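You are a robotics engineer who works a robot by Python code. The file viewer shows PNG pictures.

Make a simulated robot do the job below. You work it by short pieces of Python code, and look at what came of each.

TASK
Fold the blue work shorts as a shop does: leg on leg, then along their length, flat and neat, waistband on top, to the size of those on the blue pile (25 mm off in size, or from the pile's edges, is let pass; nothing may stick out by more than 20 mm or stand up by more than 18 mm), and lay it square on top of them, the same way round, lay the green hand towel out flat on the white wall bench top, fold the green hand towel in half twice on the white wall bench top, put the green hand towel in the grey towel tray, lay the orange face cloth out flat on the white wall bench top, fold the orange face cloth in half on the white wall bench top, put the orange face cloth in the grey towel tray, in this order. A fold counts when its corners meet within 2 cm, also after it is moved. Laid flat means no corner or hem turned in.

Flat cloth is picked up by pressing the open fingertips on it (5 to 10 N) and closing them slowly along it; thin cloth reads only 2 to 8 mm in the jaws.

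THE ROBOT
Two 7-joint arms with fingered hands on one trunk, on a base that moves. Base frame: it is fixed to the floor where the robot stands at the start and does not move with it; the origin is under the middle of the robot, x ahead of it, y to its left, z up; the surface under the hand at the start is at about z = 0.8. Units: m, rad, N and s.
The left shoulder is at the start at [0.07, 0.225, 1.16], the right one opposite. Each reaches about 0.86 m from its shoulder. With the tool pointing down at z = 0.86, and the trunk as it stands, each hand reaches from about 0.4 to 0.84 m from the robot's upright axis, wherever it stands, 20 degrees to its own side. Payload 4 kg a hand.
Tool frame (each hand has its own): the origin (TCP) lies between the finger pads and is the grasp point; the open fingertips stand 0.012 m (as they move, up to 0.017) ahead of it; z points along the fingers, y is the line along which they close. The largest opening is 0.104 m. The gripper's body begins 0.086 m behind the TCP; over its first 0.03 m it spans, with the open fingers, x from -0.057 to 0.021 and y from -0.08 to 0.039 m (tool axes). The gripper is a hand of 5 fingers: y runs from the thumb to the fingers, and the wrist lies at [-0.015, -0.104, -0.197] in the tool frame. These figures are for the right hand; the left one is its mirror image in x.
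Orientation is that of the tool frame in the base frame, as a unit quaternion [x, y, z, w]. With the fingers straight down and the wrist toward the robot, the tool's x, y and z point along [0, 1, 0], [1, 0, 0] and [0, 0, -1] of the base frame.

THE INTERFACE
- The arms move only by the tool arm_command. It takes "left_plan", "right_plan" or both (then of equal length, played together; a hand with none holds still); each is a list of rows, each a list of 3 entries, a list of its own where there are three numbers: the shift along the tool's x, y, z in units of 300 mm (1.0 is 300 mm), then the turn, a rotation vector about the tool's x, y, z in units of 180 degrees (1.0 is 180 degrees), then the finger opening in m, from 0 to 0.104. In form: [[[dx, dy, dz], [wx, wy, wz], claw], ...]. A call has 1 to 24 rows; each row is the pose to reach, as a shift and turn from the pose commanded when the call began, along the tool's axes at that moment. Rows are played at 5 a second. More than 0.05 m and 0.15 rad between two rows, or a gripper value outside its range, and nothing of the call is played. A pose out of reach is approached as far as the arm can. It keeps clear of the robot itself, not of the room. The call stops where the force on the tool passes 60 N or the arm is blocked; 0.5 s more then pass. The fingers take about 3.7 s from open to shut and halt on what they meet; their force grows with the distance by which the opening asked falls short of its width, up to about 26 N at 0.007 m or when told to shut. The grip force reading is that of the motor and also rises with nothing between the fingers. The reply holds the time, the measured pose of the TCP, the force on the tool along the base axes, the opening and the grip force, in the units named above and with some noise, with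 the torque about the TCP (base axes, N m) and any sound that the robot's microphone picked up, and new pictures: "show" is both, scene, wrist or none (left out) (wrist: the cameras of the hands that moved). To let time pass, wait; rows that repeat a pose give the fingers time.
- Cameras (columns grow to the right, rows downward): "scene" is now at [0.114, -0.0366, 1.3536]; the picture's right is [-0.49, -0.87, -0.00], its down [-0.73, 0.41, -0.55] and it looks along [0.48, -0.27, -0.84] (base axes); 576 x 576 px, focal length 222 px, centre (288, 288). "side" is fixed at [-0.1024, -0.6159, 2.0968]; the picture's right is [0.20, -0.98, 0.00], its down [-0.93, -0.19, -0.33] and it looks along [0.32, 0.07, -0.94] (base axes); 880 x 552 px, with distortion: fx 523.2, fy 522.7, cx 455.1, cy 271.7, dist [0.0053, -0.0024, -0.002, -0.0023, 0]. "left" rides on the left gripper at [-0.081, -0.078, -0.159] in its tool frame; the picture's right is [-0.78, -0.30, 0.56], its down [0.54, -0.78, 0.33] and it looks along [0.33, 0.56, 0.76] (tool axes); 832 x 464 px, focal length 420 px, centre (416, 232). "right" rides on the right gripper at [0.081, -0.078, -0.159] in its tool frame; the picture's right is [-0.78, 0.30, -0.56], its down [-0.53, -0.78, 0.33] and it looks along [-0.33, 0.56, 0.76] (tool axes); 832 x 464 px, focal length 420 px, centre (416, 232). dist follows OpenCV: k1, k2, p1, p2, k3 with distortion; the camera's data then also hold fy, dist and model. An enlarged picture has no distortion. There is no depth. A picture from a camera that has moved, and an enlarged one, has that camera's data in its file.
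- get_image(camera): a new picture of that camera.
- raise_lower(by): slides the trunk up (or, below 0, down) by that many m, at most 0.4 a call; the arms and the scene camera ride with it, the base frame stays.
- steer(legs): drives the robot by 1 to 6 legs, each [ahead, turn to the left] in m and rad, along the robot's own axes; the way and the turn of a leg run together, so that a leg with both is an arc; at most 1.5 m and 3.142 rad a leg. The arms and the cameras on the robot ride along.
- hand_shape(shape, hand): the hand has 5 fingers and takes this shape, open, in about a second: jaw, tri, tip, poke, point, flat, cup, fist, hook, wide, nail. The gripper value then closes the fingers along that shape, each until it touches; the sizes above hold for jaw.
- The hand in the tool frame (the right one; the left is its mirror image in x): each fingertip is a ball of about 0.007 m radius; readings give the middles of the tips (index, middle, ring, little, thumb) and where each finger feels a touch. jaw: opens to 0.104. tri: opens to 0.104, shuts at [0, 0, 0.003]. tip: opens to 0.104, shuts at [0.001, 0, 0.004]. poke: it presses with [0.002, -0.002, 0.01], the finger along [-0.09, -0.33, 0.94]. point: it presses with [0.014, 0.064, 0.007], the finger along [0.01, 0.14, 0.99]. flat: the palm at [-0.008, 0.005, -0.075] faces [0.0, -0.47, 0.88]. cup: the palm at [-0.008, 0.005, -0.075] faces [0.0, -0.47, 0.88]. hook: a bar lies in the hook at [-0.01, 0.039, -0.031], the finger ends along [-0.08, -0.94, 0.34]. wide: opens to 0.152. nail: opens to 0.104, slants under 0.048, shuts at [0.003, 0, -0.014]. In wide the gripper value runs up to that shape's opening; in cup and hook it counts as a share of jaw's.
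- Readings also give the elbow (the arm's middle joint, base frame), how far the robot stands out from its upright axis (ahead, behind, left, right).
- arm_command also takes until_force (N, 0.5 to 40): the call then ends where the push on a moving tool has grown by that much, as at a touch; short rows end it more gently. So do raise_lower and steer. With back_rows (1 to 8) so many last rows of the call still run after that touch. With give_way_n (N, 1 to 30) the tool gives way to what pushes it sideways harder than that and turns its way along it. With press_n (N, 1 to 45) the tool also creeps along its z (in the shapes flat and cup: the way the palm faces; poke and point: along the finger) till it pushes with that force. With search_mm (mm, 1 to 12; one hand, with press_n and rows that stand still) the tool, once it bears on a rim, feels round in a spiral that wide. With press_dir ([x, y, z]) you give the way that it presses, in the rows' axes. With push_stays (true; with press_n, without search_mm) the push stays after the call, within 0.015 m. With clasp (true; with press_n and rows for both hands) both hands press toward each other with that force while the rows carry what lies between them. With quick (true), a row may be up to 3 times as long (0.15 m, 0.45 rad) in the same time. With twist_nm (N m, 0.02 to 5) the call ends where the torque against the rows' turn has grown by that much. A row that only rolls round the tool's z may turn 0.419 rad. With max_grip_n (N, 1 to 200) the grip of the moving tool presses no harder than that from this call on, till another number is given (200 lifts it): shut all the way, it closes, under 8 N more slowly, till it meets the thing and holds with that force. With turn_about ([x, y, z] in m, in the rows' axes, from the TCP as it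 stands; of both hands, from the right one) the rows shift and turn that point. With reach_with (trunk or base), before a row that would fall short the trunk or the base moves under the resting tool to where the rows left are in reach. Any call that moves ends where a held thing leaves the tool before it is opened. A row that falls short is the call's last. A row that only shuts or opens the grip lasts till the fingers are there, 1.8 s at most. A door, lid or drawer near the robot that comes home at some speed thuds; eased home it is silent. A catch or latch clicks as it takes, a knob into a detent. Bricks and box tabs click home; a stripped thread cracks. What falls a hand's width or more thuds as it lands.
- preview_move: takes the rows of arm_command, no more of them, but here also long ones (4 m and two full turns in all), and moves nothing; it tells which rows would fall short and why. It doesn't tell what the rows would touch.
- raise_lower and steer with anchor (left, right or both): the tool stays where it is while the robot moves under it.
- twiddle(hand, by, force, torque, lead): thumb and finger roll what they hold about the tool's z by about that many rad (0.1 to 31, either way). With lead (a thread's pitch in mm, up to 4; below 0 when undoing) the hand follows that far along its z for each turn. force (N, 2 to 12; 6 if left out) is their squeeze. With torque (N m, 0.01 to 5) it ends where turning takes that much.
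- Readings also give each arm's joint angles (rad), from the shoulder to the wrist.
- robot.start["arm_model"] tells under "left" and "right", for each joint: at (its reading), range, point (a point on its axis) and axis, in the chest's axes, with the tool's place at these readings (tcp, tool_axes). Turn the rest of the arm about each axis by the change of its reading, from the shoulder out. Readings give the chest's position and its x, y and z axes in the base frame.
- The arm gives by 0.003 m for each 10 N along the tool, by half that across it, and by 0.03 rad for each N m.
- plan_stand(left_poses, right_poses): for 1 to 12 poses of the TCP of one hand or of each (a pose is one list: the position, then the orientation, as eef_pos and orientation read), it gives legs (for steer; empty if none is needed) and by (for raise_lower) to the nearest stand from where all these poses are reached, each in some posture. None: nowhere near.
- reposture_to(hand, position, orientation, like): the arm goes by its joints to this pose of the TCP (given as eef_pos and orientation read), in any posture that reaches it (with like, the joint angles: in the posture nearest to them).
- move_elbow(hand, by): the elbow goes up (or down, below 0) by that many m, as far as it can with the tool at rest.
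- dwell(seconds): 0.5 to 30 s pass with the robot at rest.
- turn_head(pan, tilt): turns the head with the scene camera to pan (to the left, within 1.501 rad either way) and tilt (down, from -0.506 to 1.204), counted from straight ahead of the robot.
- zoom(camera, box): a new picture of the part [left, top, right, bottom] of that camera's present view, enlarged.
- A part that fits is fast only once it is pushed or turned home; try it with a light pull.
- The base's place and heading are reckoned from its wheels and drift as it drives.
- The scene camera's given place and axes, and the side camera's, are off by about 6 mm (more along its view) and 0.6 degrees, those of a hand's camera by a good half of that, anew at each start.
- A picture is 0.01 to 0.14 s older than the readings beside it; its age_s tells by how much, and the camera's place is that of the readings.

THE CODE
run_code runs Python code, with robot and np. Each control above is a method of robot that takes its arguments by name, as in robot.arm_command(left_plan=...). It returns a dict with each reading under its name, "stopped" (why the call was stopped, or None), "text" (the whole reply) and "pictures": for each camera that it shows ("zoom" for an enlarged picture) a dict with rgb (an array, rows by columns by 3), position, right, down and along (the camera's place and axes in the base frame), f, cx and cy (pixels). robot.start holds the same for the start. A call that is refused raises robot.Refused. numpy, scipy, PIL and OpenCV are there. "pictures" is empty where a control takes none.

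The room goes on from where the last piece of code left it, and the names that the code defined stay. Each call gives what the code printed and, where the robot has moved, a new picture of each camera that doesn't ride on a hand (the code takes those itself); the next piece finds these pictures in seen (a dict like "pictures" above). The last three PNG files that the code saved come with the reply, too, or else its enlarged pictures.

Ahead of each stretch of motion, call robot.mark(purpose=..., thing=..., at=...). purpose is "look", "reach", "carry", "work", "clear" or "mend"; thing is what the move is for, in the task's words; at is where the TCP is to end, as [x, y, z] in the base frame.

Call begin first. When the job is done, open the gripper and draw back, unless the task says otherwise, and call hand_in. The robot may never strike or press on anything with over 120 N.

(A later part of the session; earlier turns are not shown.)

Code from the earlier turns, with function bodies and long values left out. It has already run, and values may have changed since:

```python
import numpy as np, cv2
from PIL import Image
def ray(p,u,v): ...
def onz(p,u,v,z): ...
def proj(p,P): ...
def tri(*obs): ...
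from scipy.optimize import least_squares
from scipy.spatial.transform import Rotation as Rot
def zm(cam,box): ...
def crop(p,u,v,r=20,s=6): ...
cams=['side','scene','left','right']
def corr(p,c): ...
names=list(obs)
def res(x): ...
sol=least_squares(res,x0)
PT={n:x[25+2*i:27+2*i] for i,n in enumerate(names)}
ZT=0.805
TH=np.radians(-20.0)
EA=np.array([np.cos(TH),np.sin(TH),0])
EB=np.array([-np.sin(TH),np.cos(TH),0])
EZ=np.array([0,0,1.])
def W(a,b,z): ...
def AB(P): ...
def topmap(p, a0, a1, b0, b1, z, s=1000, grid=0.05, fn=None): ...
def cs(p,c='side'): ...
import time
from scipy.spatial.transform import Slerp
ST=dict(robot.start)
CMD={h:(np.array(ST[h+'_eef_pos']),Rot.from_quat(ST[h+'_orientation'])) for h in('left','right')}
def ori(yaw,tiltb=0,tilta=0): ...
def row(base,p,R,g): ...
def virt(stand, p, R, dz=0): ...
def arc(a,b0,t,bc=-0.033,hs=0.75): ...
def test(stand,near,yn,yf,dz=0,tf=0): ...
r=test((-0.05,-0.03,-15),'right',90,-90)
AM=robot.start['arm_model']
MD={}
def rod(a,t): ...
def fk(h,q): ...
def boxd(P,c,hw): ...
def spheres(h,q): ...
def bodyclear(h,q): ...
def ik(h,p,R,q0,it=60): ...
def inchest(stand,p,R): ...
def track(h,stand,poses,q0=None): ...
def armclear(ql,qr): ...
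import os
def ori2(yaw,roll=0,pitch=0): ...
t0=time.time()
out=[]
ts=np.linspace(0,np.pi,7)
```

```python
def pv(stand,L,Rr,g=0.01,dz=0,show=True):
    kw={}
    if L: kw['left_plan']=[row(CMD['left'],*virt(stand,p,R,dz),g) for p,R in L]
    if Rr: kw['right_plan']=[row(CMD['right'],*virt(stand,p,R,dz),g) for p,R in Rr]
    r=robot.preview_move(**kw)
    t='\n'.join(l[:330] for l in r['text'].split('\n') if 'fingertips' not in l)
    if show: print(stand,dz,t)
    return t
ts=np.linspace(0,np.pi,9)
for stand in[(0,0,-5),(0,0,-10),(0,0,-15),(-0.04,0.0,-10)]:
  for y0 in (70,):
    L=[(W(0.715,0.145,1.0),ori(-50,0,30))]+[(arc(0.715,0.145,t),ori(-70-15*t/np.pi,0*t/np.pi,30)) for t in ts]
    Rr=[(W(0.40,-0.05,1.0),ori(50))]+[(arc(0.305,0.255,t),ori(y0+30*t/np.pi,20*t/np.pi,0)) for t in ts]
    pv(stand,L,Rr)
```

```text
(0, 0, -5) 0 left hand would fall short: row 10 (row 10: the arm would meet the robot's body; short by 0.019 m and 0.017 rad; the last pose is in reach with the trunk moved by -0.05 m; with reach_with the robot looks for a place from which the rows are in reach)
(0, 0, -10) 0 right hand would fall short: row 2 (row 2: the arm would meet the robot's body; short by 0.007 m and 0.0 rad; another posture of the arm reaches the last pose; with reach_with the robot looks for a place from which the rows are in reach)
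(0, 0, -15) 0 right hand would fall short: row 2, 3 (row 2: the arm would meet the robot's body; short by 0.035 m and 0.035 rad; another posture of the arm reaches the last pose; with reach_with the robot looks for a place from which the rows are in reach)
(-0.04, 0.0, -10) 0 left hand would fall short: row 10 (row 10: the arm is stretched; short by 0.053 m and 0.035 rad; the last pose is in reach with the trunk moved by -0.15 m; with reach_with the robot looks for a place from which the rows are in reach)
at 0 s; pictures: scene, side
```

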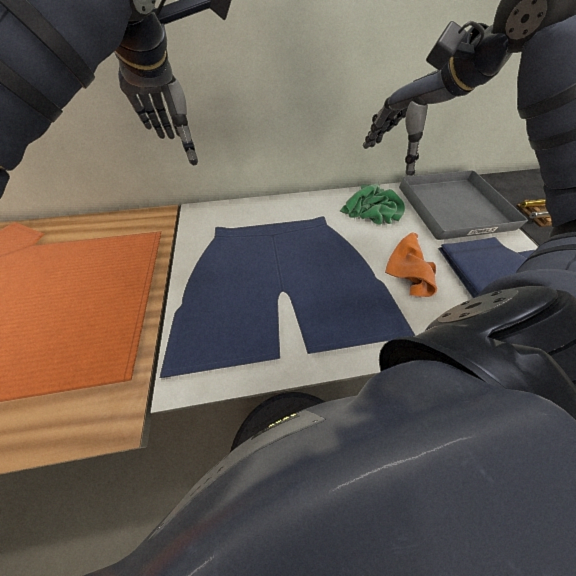

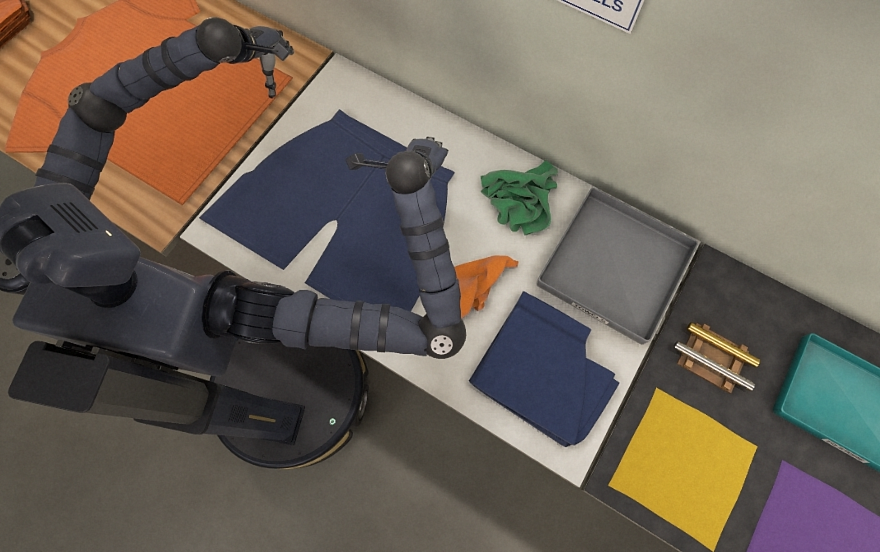

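```python
ts=np.linspace(0,np.pi,9)
for stand,dz in[((0,0,-6),0),((0,0,-6),-0.05),((0,0,-8),-0.05),((0,0,-4),-0.05)]:
  for yl0,yl1,tl in ((-80,-70,30),(-85,-80,35)):
    L=[(W(0.715,0.145,1.0),ori(-50,0,30))]+[(arc(0.722,0.135,t),ori(yl0+(yl1-yl0)*t/np.pi,0*t/np.pi,tl)) for t in ts]
    Rr=[(W(0.40,-0.05,1.0),ori(50))]+[(arc(0.305,0.252,t),ori(80+20*t/np.pi,30*t/np.pi,0)) for t in ts]
    print(yl0,yl1,tl,end=' ');pv(stand,L,Rr,dz=dz)
```

```text
-80 -70 30 (0, 0, -6) 0 every row is in reach
-85 -80 35 (0, 0, -6) 0 every row is in reach
-80 -70 30 (0, 0, -6) -0.05 every row is in reach
-85 -80 35 (0, 0, -6) -0.05 every row is in reach
-80 -70 30 (0, 0, -8) -0.05 every row is in reach
-85 -80 35 (0, 0, -8) -0.05 every row is in reach
-80 -70 30 (0, 0, -4) -0.05 every row is in reach
-85 -80 35 (0, 0, -4) -0.05 every row is in reach
at 0 s; pictures: scene, side
```

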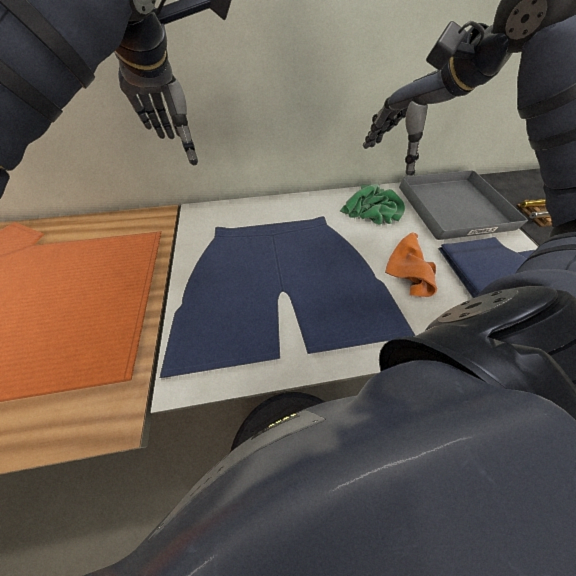

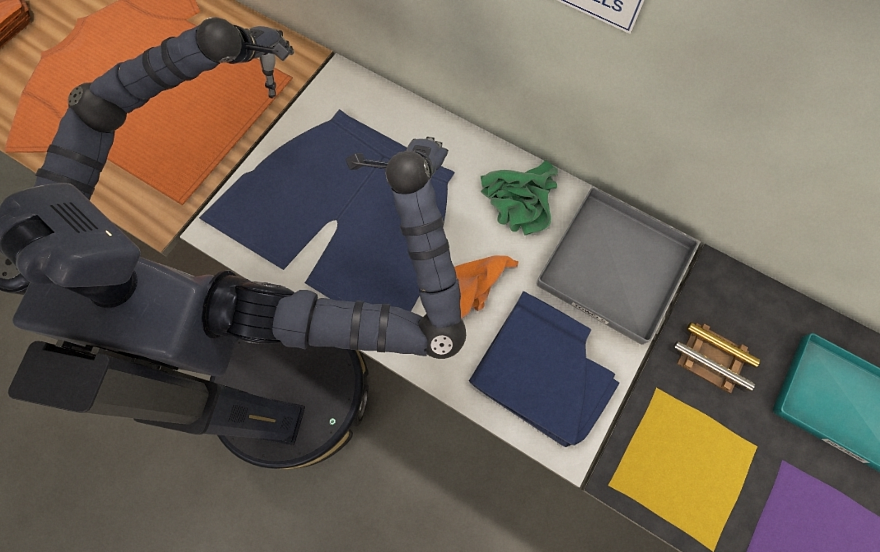

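```python
from scipy.interpolate import PchipInterpolator
HS=('left','right')
GR={'left':0.104,'right':0.104}
def upd(r,sync=True):
    ST.update({k:v for k,v in r.items() if k!='pictures'})
    if sync:
        for h in HS:
            if h+'_eef_pos' in r: CMD[h]=(np.array(r[h+'_eef_pos']),Rot.from_quat(r[h+'_orientation']))
    return r
def rep(r=None):
    r=r or ST
    for h in HS:
        print(h,AB(ST[h+'_eef_pos']).round(4),'F',AB(ST[h+'_force']).round(1),'open',ST[h+'_opening'],'gf',ST[h+'_gripper_force'],'q',np.round(ST[h+'_joint angles'],2))
    print('t',ST['time_s'],'stopped',r.get('stopped'),'base',ST['robot x, y, heading'],'chest z',ST['chest position'][2])
def dense(start,g0,wps,n=40):
    P=np.array([start[0]]+[w[0] for w in wps]); G=np.array([g0]+[w[2] for w in wps]); k=np.arange(len(P))
    s=np.linspace(0,len(P)-1,n*(len(P)-1)+1)
    Rs=Rot.concatenate([start[1]]+[w[1] for w in wps])
    return s,PchipInterpolator(k,P)(s),Slerp(k,Rs)(s),np.interp(s,k,G)
def mkrows(wp,v=0.04,w=0.13,nmin=1):
    D={h:dense(CMD[h],GR[h],wp[h]) for h in wp}
    c=np.max([np.maximum(np.linalg.norm(np.diff(D[h][1],axis=0),axis=1)/v,(D[h][2][:-1].inv()*D[h][2][1:]).magnitude()/w) for h in D],axis=0)+1e-5
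    cum=np.r_[0,np.cumsum(c)]; N=max(nmin,int(np.ceil(cum[-1])))
    tt=np.linspace(0,cum[-1],N+1)[1:]; out={}
    for h in D:
        s,P,R,G=D[h]; ii=np.interp(tt,cum,np.arange(len(s)))
        Ri=Slerp(np.arange(len(s)),R)(ii)
        out[h]=[(np.array([np.interp(i,np.arange(len(s)),P[:,j]) for j in range(3)]),Ri[k],float(np.interp(i,np.arange(len(s)),G))) for k,i in enumerate(ii)]
    return out
def play(rows,check=True,**kw):
    N=len(next(iter(rows.values()))); nc=int(np.ceil(N/24)); ed=np.linspace(0,N,nc+1).round().astype(int)
    for i,j in zip(ed[:-1],ed[1:]):
        pl={h+'_plan':[row(CMD[h],p,R,min(max(g,0),0.104)) for p,R,g in rows[h][i:j]] for h in rows}
        if check:
            t=robot.preview_move(**pl)['text']
            if 'fall short' in t:
                print('NOT PLAYED',i,j,'\n'.join(l[:400] for l in t.split('\n') if 'fingertips' not in l)); raise RuntimeError('short')
        r=robot.arm_command(**pl,**kw); upd(r,False)
        for h in rows:
            GR[h]=rows[h][j-1][2]
            m=(np.array(r[h+'_eef_pos']),Rot.from_quat(r[h+'_orientation']))
            if r['stopped'] or 'press_n' in kw or 'reach_with' in kw or np.linalg.norm(m[0]-rows[h][j-1][0])>0.008: CMD[h]=m
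            else: CMD[h]=rows[h][j-1][:2]
        if r['stopped']: print('STOPPED',r['stopped']); break
    return r
def go(left=None,right=None,v=0.04,w=0.13,nmin=1,**kw):
    wp={h:x for h,x in (('left',left),('right',right)) if x}
    return play(mkrows(wp,v,w,nmin),**kw)
def pre(left=None,right=None):
    kw={h+'_plan':[row(CMD[h],*p[:3]) for p in x] for h,x in (('left',left),('right',right)) if x}
    t=robot.preview_move(**kw)['text']; print('\n'.join(l[:400] for l in t.split('\n') if 'fingertips' not in l))
def pic(c): return cs(robot.get_image(camera=c)['pictures'][c],c)
def zc(c,box): return cs(zm(c,box),c)
robot.mark(purpose='reach',thing='blue work shorts',at=W(0.305,0.252,0.82).tolist())
r=upd(robot.steer(legs=[[0,float(np.radians(-26))]])); rep(r)
r=upd(robot.turn_head(pan=0.1,tilt=0.95))
print(r['text'])
Zs=zc('scene',[80,130,500,550])
topmap(Zs,0.15,0.97,-0.6,0.35,ZT,1100,fn='a.png');
```

```text
left [ 0.5922 -0.1529  1.148 ] F [1.4 0.6 0.3] open 0.1037 gf 0.1 q [ 1.74 -0.04 -1.2   1.18  0.98 -1.71  1.08]
right [ 0.3736 -0.4835  1.1193] F [-0.6  0.5  0.5] open 0.1037 gf 0.0 q [ 0.32  1.39  0.36  2.02  1.43 -1.68  0.39]
t 2.1 stopped None base [0.0009, 0.0034, -0.464] chest z 1.1602
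time_s: 3.5
left_eef_pos: [0.5044, -0.3461, 1.1479]
left_orientation: [0.849, 0.528, 0.0, 0.0]
left_force: [1.0, -0.3, 1.1]
left_torque: [0.05, 0.17, -0.06]
left_opening: 0.1037
left_gripper_force: 0.0
left_shape: jaw
left_fingertips: [[-0.0055, 0.059, 0.0026], [0.0114, 0.0587, 0.0047], [0.0284, 0.06, 0.0001], [0.0426, 0.0575, -0.0195], [-0.0004, -0.0588, 0.0017]]
left_joint angles: [1.74, -0.038, -1.196, 1.178, 0.976, -1.712, 1.082]
left_elbow: [0.438, -0.001, 1.223]
right_eef_pos: [0.186, -0.5818, 1.1195]
right_orientation: [0.85, 0.527, 0.001, 0.0]
right_force: [-0.6, 0.3, 0.3]
right_torque: [0.01, -0.01, 0.07]
right_opening: 0.1037
right_gripper_force: 0.0
right_shape: jaw
right_fingertips: [[0.0063, 0.058, 0.0026], [-0.0108, 0.0593, 0.0046], [-0.0283, 0.0589, 0.0001], [-0.043, 0.0571, -0.0188], [0.0, -0.0589, 0.0016]]
right_joint angles: [0.325, 1.389, 0.361, 2.025, 1.431, -1.677, 0.386]
right_elbow: [-0.151, -0.54, 1.116]
trunk travel left (down, up): [-0.655, 0.285]
robot x, y, heading: [0.0009, 0.0034, -0.464]
stands out: [0.68, 0.27, 0.31, 0.62]
chest position: [0.0001, -0.0003, 1.1602]
chest axes: [[0.8958, -0.4445, -0.0002], [0.4445, 0.8958, 0.0002], [0.0, -0.0003, 1.0]]
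head pan, tilt: [0.098, 0.948]
at 4 s; pictures: scene, side, a.png
```

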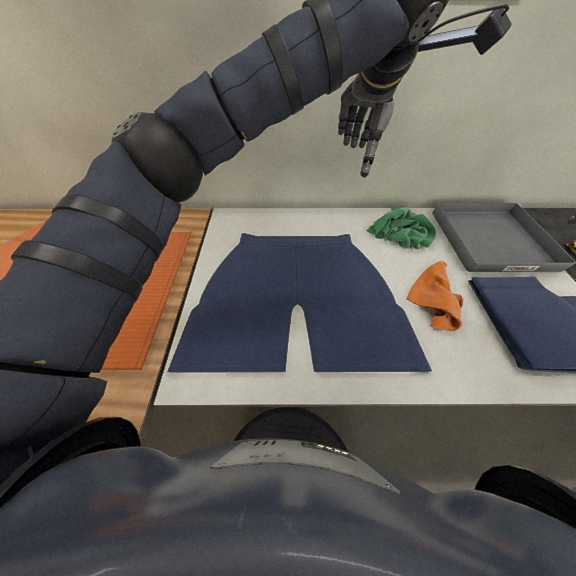

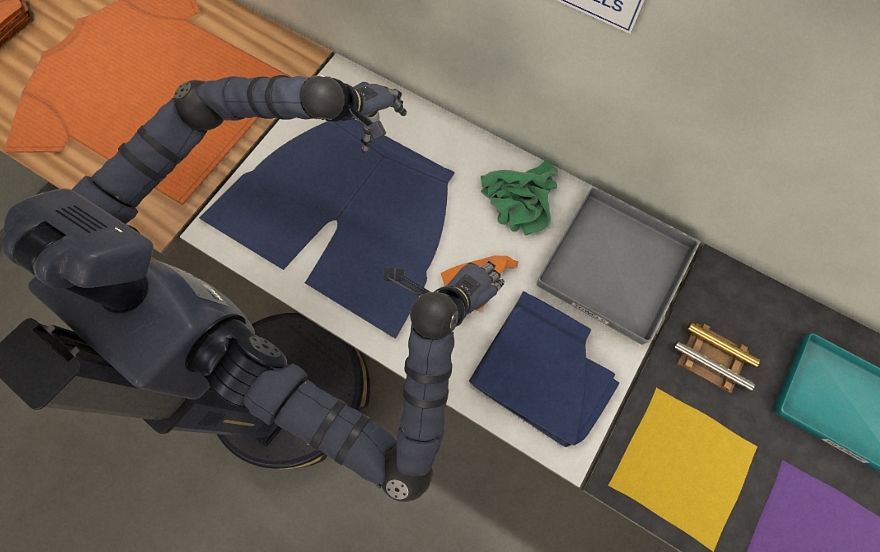

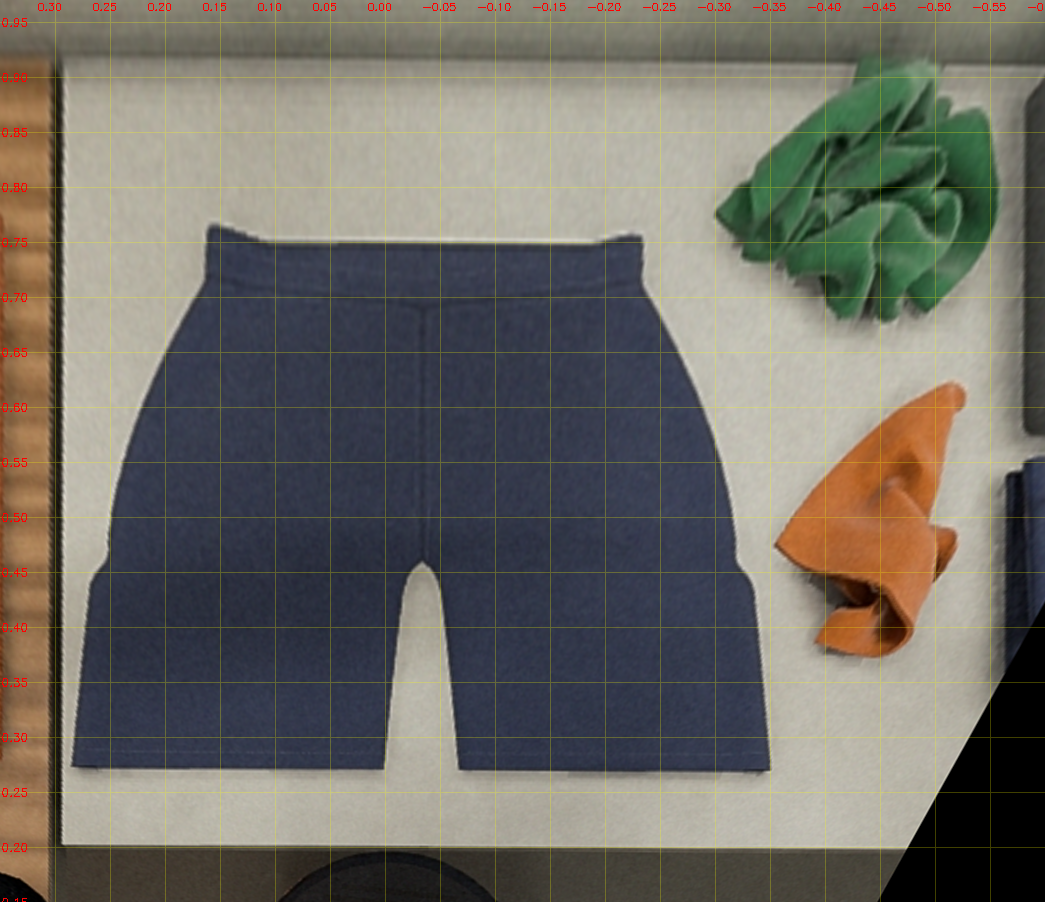

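```python
Lw=[(W(0.68,0.02,1.0),ori(-50,0,20),0.07),(W(0.722,0.125,0.85),ori(-86,0,25),0.05)]
Rw=[(W(0.38,-0.08,1.0),ori(45),0.07),(W(0.305,0.242,0.85),ori(83),0.05)]
robot.mark(purpose='reach',thing='blue work shorts',at=W(0.305,0.242,0.815).tolist())
r=go(Lw,Rw,v=0.045,w=0.14); rep(r)
print(r['left_fingertips'],r['right_fingertips'])
pl,pr=pic('left'),pic('right')
Image.fromarray(pl['rgb']).save('a.png');Image.fromarray(pr['rgb']).save('b.png')
Image.fromarray(np.hstack([topmap(pl,0.62,0.82,0.0,0.25,ZT+0.004,2000),topmap(pr,0.2,0.4,0.1,0.35,ZT+0.002,2000)])).save('c.png')
```

```text
NOT PLAYED 0 18 right hand would fall short: row 11, 12, 13, 14, 15, 16, 17, 18 (row 11: joint 1, 2 at its end (1 is at the shoulder); short by 0.013 m and 0.017 rad; another posture of the arm reaches the last pose; with reach_with the robot looks for a place from which the rows are in reach)
Traceback (most recent call last):
  File "code12", line 5, in <module>
    r=go(Lw,Rw,v=0.045,w=0.14); rep(r)
  File "code11", line 49, in go
    return play(mkrows(wp,v,w,nmin),**kw)
  File "code11", line 38, in play
    print('NOT PLAYED',i,j,'\n'.join(l[:400] for l in t.split('\n') if 'fingertips' not in l)); raise RuntimeError('short')
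                                                                                                ^^^^^^^^^^^^^^^^^^^^^^^^^^^
RuntimeError: short
at 4 s; pictures: scene, side
```

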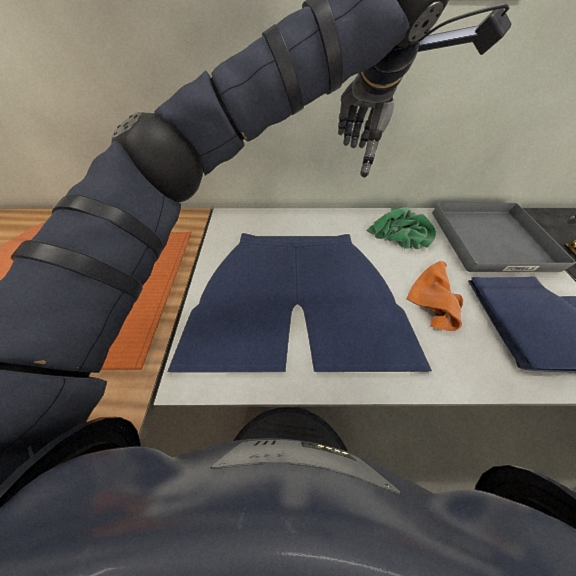

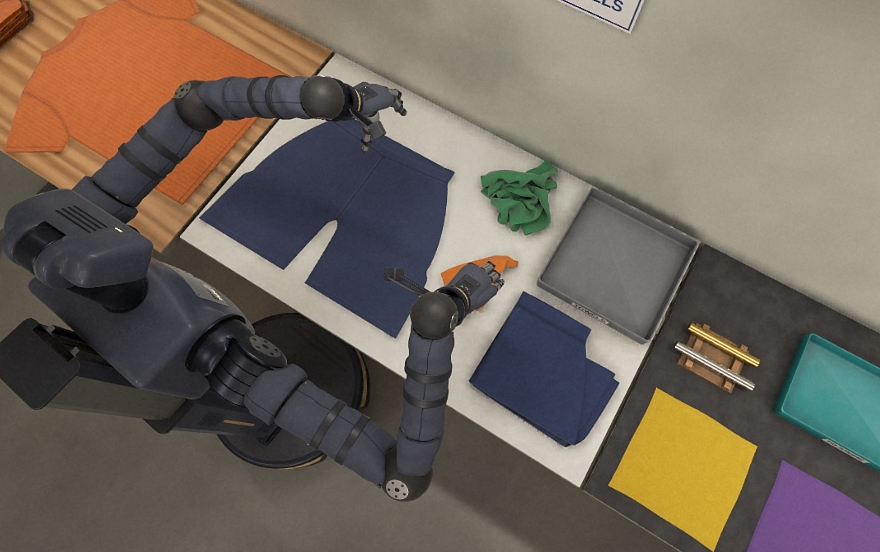

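```python
def chk(rows,extra=None):
    kw={h+'_plan':[row(CMD[h],*p) for p in rows[h]+(extra[h] if extra else [])] for h in rows}
    t=robot.preview_move(**kw)['text']; return '\n'.join(l[:260] for l in t.split('\n') if 'fingertips' not in l)
ex={'left':[(arc(0.722,0.10,t),ori(-86+8*t/np.pi,0,25+10*t/np.pi),0.01) for t in np.linspace(0,np.pi,5)],
    'right':[(arc(0.305,0.22,t,hs=0.95),ori(83+15*t/np.pi,30*t/np.pi),0.01) for t in np.linspace(0,np.pi,5)]}
for mid in [(W(0.42,-0.15,0.95),ori(45)),(W(0.44,-0.2,1.0),ori(40)),(W(0.40,-0.1,0.93),ori(60)),(W(0.45,-0.1,0.98),ori(50))]:
    Rw=[(*mid,0.07),(W(0.305,0.242,0.85),ori(83),0.05)]
    rows=mkrows({'left':Lw,'right':Rw},0.048,0.14)
    print(AB(mid[0]),len(rows['left']),chk(rows,ex))
```

```text
[ 0.42 -0.15  0.95] 17 every row is in reach
[ 0.44 -0.2   1.  ] 17 right hand would fall short: row 11, 12, 13, 14, 15, 16, 17, 18, 19, 20, 22 (row 11: joint 1, 2 at its end (1 is at the shoulder); short by 0.04 m and 0.052 rad; another posture of the arm reaches the last pose; with reach_with the robot looks for a place from
[ 0.4  -0.1   0.93] 17 every row is in reach
[ 0.45 -0.1   0.98] 18 right hand would fall short: row 11, 12, 13, 14, 15, 16, 17, 18, 19, 20, 21, 23 (row 11: joint 1, 2 at its end (1 is at the shoulder); short by 0.026 m and 0.035 rad; another posture of the arm reaches the last pose; with reach_with the robot looks for a place
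at 4 s; pictures: scene, side
```

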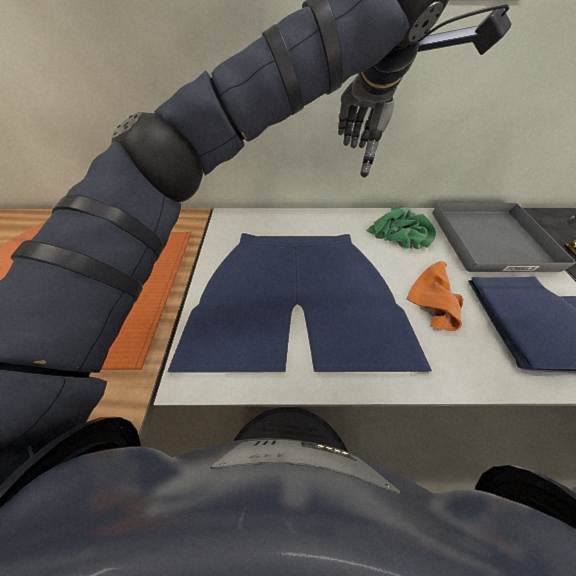

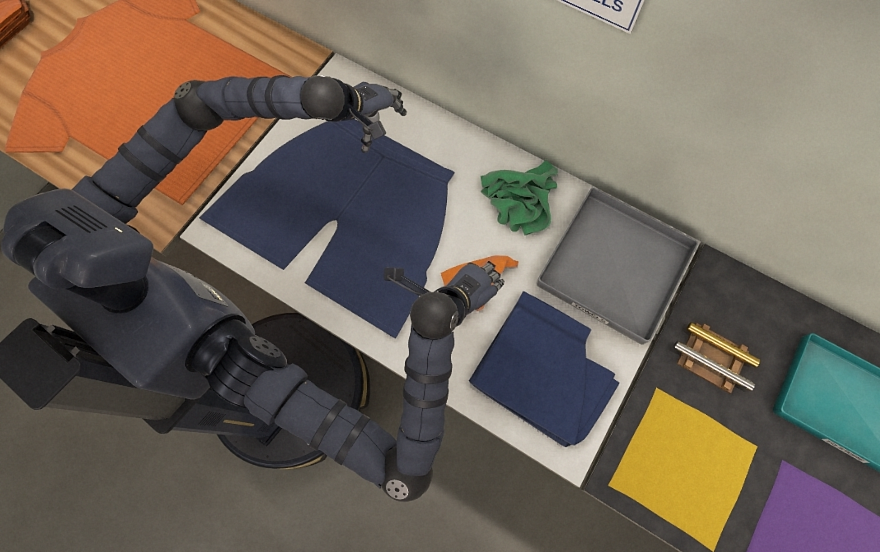

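```python
Rw=[(W(0.40,-0.12,0.93),ori(58),0.07),(W(0.305,0.242,0.85),ori(83),0.05)]
robot.mark(purpose='reach',thing='blue work shorts',at=W(0.305,0.242,0.815).tolist())
r=go(Lw,Rw,v=0.045,w=0.14); rep(r)
print(r['left_fingertips'],r['right_fingertips'])
pl,pr=pic('left'),pic('right')
Image.fromarray(pl['rgb']).save('a.png');Image.fromarray(pr['rgb']).save('b.png')
Image.fromarray(np.hstack([topmap(pl,0.62,0.82,0.0,0.25,ZT+0.004,2000),topmap(pr,0.2,0.4,0.1,0.35,ZT+0.002,2000)])).save('c.png')
```

```text
left [0.7224 0.1256 0.8504] F [-0.1  0.4  0. ] open 0.0502 gf 0.0 q [ 1.16  0.64 -1.21  1.1   1.7  -0.85 -1.32]
right [0.3043 0.2422 0.8499] F [-0.5 -0.4  0.9] open 0.0505 gf 0.1 q [ 1.   -0.22 -1.5   1.64  0.87 -1.16  0.24]
t 8.3 stopped None base [0.0009, 0.0034, -0.464] chest z 1.1601
[[-0.0057, 0.0328, 0.0045], [0.0102, 0.0328, 0.0044], [0.0273, 0.0321, -0.0008], [0.0432, 0.0344, -0.0118], [0.0003, -0.0334, 0.0037]] [[0.0059, 0.032, 0.0043], [-0.0107, 0.0328, 0.004], [-0.0274, 0.0328, 0.0008], [-0.0431, 0.0344, -0.0124], [-0.0004, -0.0329, 0.0034]]
at 8 s; pictures: scene, side, a.png, b.png, c.png
```

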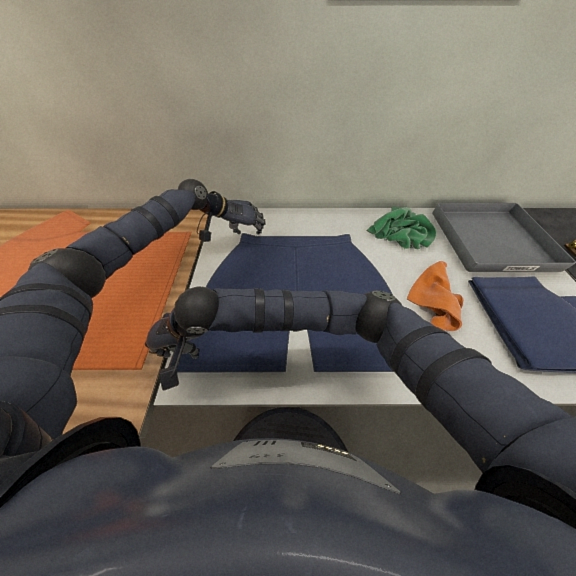

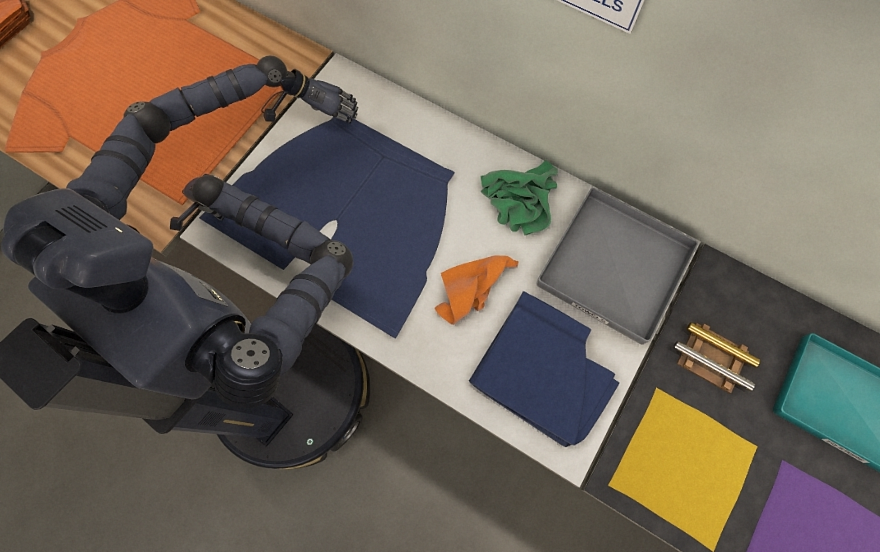

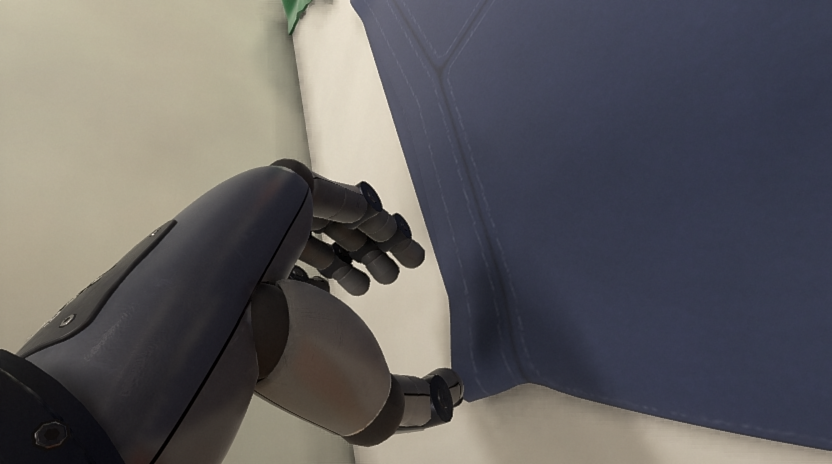

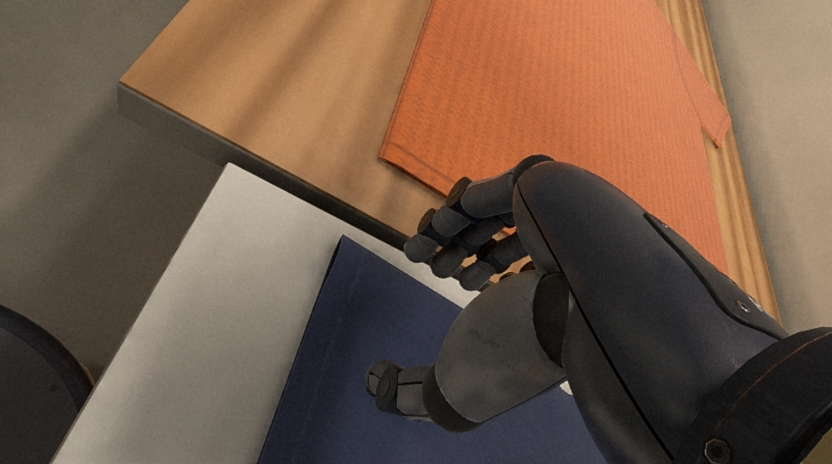

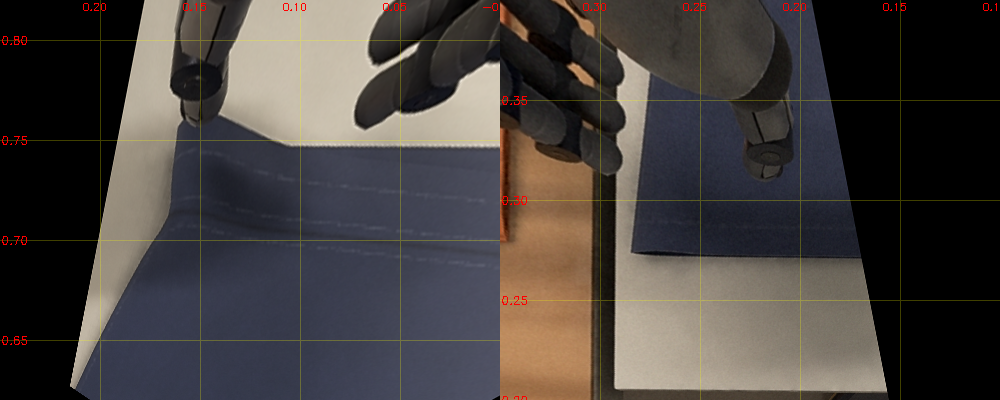

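```python
def pit(R,d): return R*Rot.from_rotvec([np.radians(d),0,0])
RL=pit(ori(-86,0,14),-1.5); RR=pit(ori(85),-0.7)
robot.mark(purpose='reach',thing='blue work shorts',at=W(0.305,0.242,0.818).tolist())
r=go([(W(0.722,0.124,0.83),RL,0.05)],[(W(0.305,0.242,0.828),RR,0.05)],nmin=2)
def hold(hs,n,g=None): return {h:[(CMD[h][0],CMD[h][1],GR[h] if g is None else g)]*n for h in hs}
r=play(hold(HS,8),press_n=8); rep(r); print(r['text'])
pl,pr=pic('left'),pic('right')
Image.fromarray(pl['rgb']).save('a.png');Image.fromarray(pr['rgb']).save('b.png')
```

```text
left [0.7262 0.1251 0.8152] F [-0.5 -0.6  2. ] open 0.0502 gf 0.1 q [ 1.17  0.47 -1.16  0.74  1.81 -1.04 -1.47]
right [0.3049 0.242  0.8146] F [-1.3  0.1  1.9] open 0.0505 gf 0.0 q [ 0.95 -0.21 -1.54  1.59  0.86 -1.08  0.17]
t 11.2 stopped None base [0.0009, 0.0034, -0.464] chest z 1.1601
time_s: 11.2
left_eef_pos: [0.7252, -0.1308, 0.8152]
left_orientation: [0.982, -0.14, 0.118, 0.039]
left_force: [-0.7, -0.4, 2.0]
left_mean force: [0.28, -0.09, 1.2]
left_torque: [0.07, -0.12, 0.21]
left_opening: 0.0502
left_gripper_force: 0.1
left_shape: jaw
left_fingertips: [[-0.0057, 0.0328, 0.0045], [0.0102, 0.0328, 0.0044], [0.0273, 0.0321, -0.0008], [0.0432, 0.0344, -0.0118], [0.0003, -0.0334, 0.0037]]
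left_joint angles: [1.173, 0.469, -1.162, 0.735, 1.812, -1.042, -1.473]
left_elbow: [0.474, 0.164, 1.05]
right_eef_pos: [0.3693, 0.1231, 0.8146]
right_orientation: [0.218, 0.976, 0.005, -0.001]
right_force: [-1.2, 0.5, 1.9]
right_mean force: [-1.2, 0.58, 1.55]
right_torque: [-0.25, -0.06, 0.11]
right_opening: 0.0505
right_gripper_force: 0.0
right_shape: jaw
right_fingertips: [[0.0059, 0.032, 0.0043], [-0.0107, 0.0328, 0.004], [-0.0274, 0.0328, 0.0008], [-0.0431, 0.0344, -0.0124], [-0.0004, -0.0329, 0.0034]]
right_joint angles: [0.951, -0.206, -1.545, 1.59, 0.862, -1.075, 0.169]
right_elbow: [0.234, -0.27, 0.976]
left joints allow a turn about the tool's z of: [0.175, -0.524]
right joints allow a turn about the tool's z of: [0.524, -0.698]
trunk travel left (down, up): [-0.655, 0.285]
robot x, y, heading: [0.0009, 0.0034, -0.464]
stands out: [0.76, 0.27, 0.43, 0.31]
chest position: [0.0002, -0.0, 1.1601]
chest axes: [[0.8958, -0.4445, -0.0001], [0.4445, 0.8958, -0.0001], [0.0001, 0.0, 1.0]]
head pan, tilt: [0.099, 0.948]
at 11 s; pictures: scene, side, a.png, b.png
```

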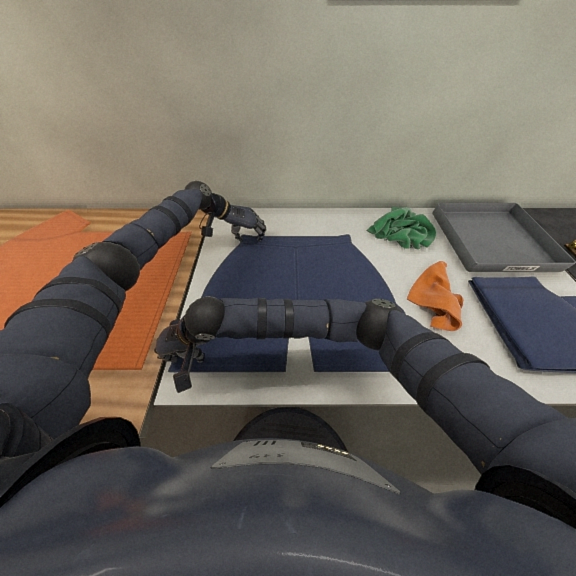

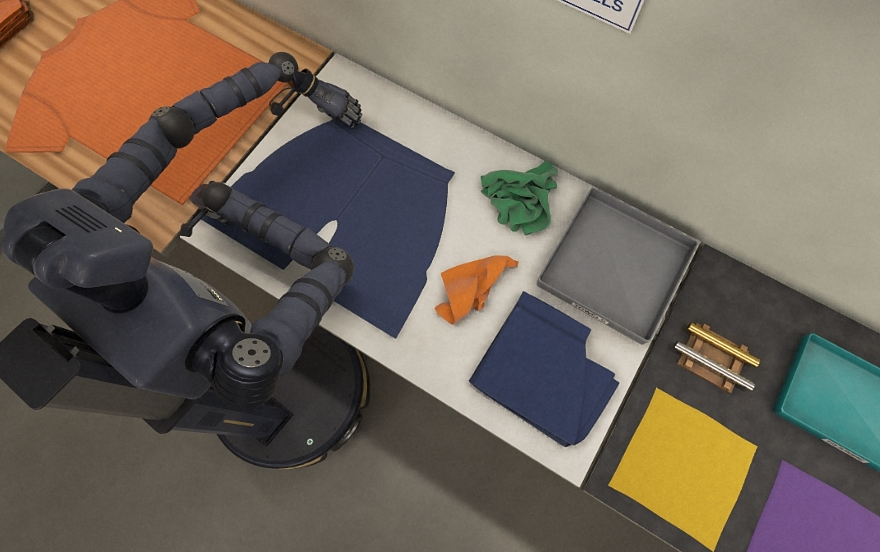

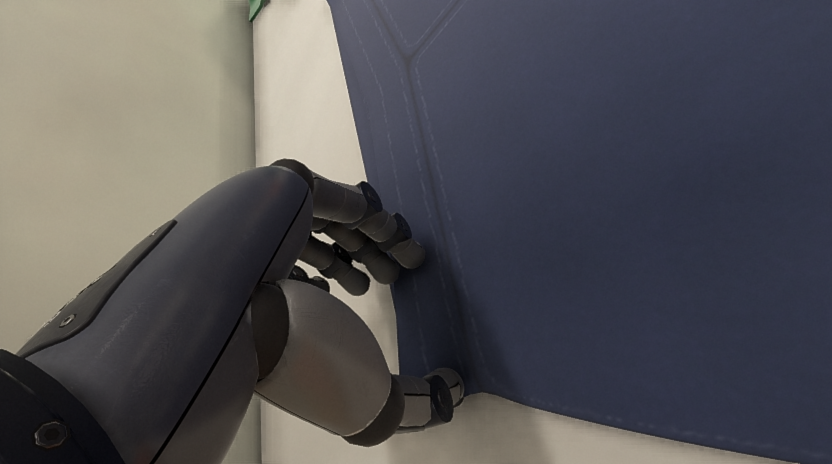

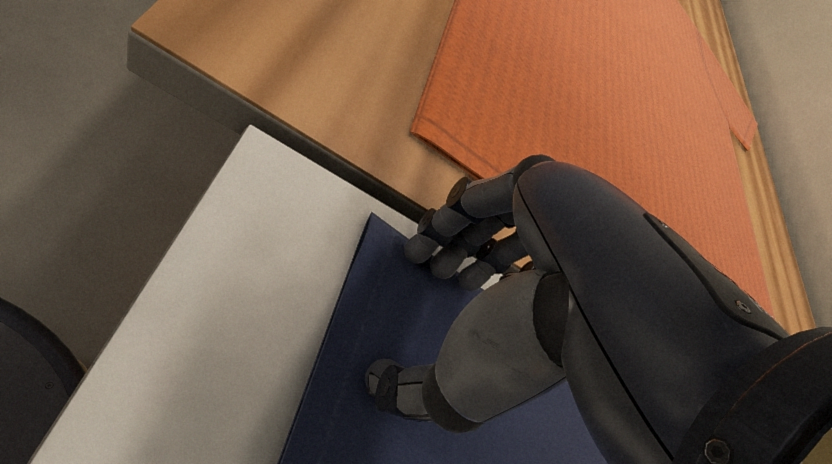

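```python
robot.mark(purpose='work',thing='blue work shorts',at=W(0.305,0.22,0.812).tolist())
r=play(hold(HS,7),press_n=8); rep(r); print([l for l in r['text'].split('\n') if 'touch' in l or 'mean' in l or 'press' in l])
if min(r['left_force'][2],r['right_force'][2])>4.5:
    rows={}
    for h in HS:
        p,R=CMD[h]; y=R.apply([0,1,0]); y[2]=0; y/=np.linalg.norm(y); d=y if h=='left' else -y
        rows[h]=[(p,R,0.05)]*2+[(p+d*0.022*min(1,k/11),R,max(0,0.05-0.0045*k)) for k in range(1,13)]+[(p+d*0.022,R,0)]*2
    r=play(rows,press_n=8); rep(r); print([l for l in r['text'].split('\n') if 'touch' in l or 'tips' in l or 'press' in l])
pl,pr=pic('left'),pic('right')
Image.fromarray(pl['rgb']).save('a.png');Image.fromarray(pr['rgb']).save('b.png')
```

```text
left [0.7273 0.1241 0.8143] F [-0.4  1.7  7.2] open 0.0505 gf 0.1 q [ 1.18  0.46 -1.16  0.71  1.81 -1.04 -1.49]
right [0.3038 0.2427 0.8133] F [0.4 0.4 6.9] open 0.0498 gf 0.0 q [ 0.95 -0.21 -1.55  1.59  0.86 -1.07  0.17]
t 13.0 stopped None base [0.0009, 0.0034, -0.464] chest z 1.1601
['left_mean force: [-0.71, 1.22, 5.85]', 'right_mean force: [-0.38, -0.03, 6.27]']
left [0.7295 0.1027 0.814 ] F [-0.6  1.1  7.2] open 0.0106 gf 25.9 q [ 1.18  0.41 -1.16  0.69  1.79 -1.03 -1.47]
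right [0.3014 0.2222 0.8117] F [0.1 3.6 9.3] open 0.0091 gf 25.7 q [ 0.94 -0.14 -1.55  1.67  0.85 -1.07  0.18]
t 16.7 stopped None base [0.0009, 0.0034, -0.464] chest z 1.1601
['left_fingertips: [[-0.0058, 0.0107, 0.0032], [0.0106, 0.0116, 0.0029], [0.0272, 0.0082, 0.0003], [0.0421, 0.01, -0.0114], [-0.0011, -0.0052, 0.0003]]', 'right_fingertips: [[0.0052, 0.0117, 0.0033], [-0.0113, 0.0107, 0.0027], [-0.0275, 0.0081, 0.0004], [-0.0433, 0.0098, -0.0118], [-0.0001, 0.0001, -0.0003]]']
at 17 s; pictures: scene, side, a.png, b.png
```

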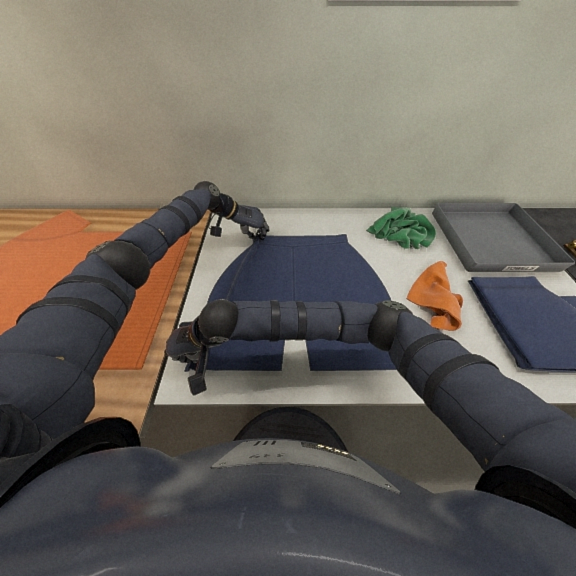

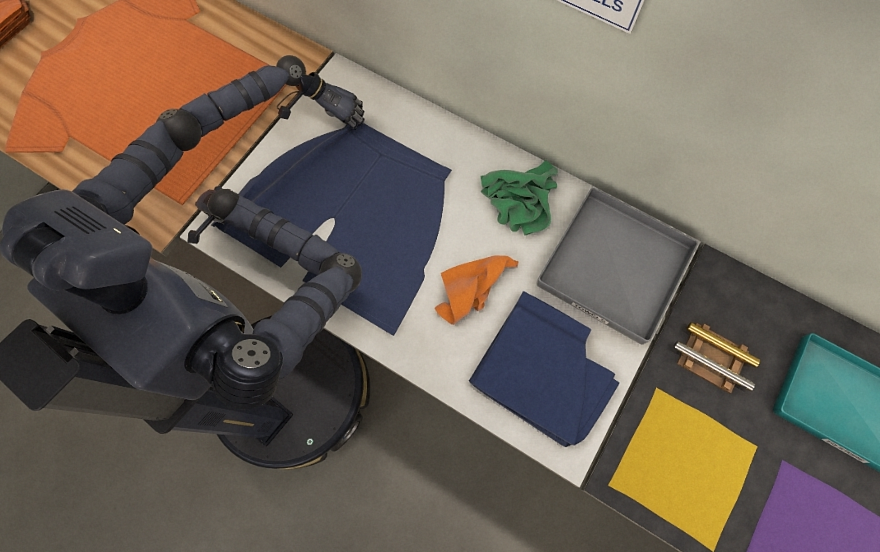

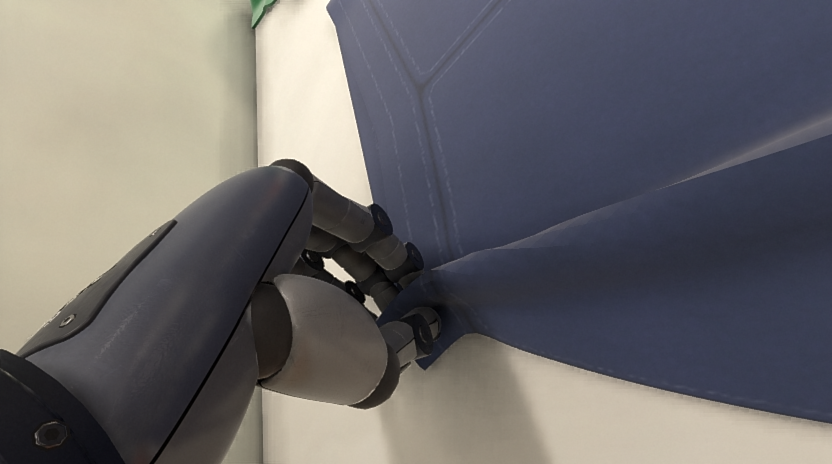

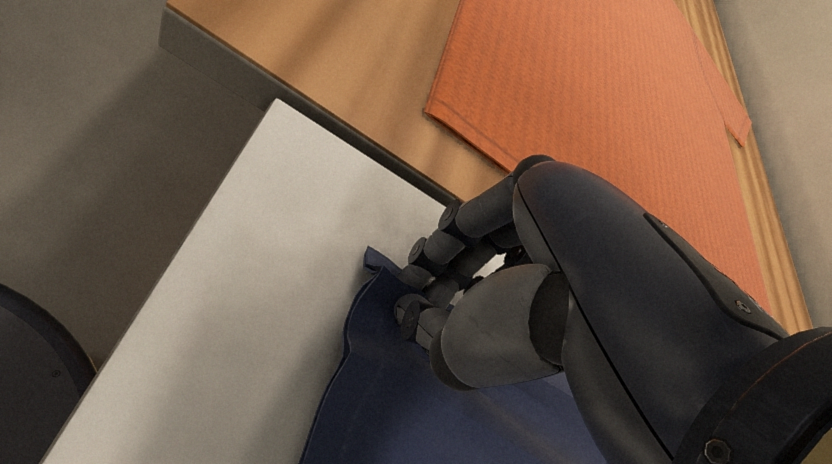

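```python
def res2(x): return np.r_[res(x),(x[24]-0.800)/0.001]
sol=least_squares(res2,sol.x); x=sol.x; print(x[24],sol.cost)
CC={c:x[6*k:6*k+6] for k,c in enumerate(cams)}
PT={n:x[25+2*i:27+2*i] for i,n in enumerate(names)}
for n in PT: print(n,AB(PT[n]).round(3))
ZT=0.800
pl,pr=pic('left'),pic('right')
Zs=zc('scene',[120,160,480,520]); Zd=zc('side',[170,60,520,360])
topmap(Zs,0.15,0.85,-0.45,0.35,ZT+0.003,1200,fn='a.png');topmap(Zd,0.15,0.85,-0.45,0.35,ZT+0.003,1200,fn='b.png')
Image.fromarray(np.hstack([topmap(pl,0.60,0.82,-0.1,0.2,ZT+0.004,2000),topmap(pr,0.18,0.40,0.1,0.35,ZT+0.002,2000)])).save('c.png')
```

```text
Traceback (most recent call last):
  File "code17", line 3, in <module>
    sol=least_squares(res2,sol.x); x=sol.x; print(x[24],sol.cost)
  File "code17", line 2, in res2
    def res2(x): return np.r_[res(x),(x[24]-0.800)/0.001]
                              ~~~^^^
  File "code4", line 24, in res
    P=np.array([x[25+2*i],x[26+2*i],x[24]+dz[n]])
                                          ~~^^^
TypeError: 'float' object is not subscriptable
at 17 s; pictures: none, as the robot has not moved
```

```python
dz={n:(0 if n.startswith('bench') else 0.004) for n in names}; dz['wL']=0.014; dz['wR']=0.009
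sol=least_squares(res2,sol.x); x=sol.x; print(x[24],sol.cost)
CC={c:x[6*k:6*k+6] for k,c in enumerate(cams)}
PT={n:x[25+2*i:27+2*i] for i,n in enumerate(names)}
for n in PT: print(n,AB(PT[n]).round(3))
for c in cams: print(c,np.degrees(CC[c][:3]).round(2),CC[c][3:].round(4))
ZT=0.800
pl,pr=pic('left'),pic('right')
Zs=zc('scene',[120,160,480,520]); Zd=zc('side',[170,60,520,360])
topmap(Zs,0.15,0.85,-0.45,0.35,ZT+0.003,1200,fn='a.png');topmap(Zd,0.15,0.85,-0.45,0.35,ZT+0.003,1200,fn='b.png')
Image.fromarray(np.hstack([topmap(pl,0.60,0.82,-0.1,0.2,ZT+0.004,2000),topmap(pr,0.18,0.40,0.1,0.35,ZT+0.002,2000)])).save('c.png')
```

```text
0.8002261932645877 5.554082715298824
benchFL [0.201 0.299 0.   ]
benchBL [0.92  0.299 0.   ]
hemLo [0.272 0.288 0.   ]
hemLi [0.27  0.004 0.   ]
hemRi [ 0.27  -0.065  0.   ]
wL [0.752 0.163 0.   ]
wR [ 0.751 -0.231  0.   ]
crotch [ 0.459 -0.031  0.   ]
seam [ 0.691 -0.033  0.   ]
side [0.06 0.27 0.29] [ 0.0004  0.0009 -0.0057]
scene [-0.5  -0.2  -0.11] [-0.0034  0.0006  0.0018]
left [-0.03  0.07 -0.16] [ 0.001  -0.0007  0.0006]
right [-0.03 -0.08 -0.09] [-0.0008  0.0004  0.0011]
at 17 s; pictures: a.png, b.png, c.png
```

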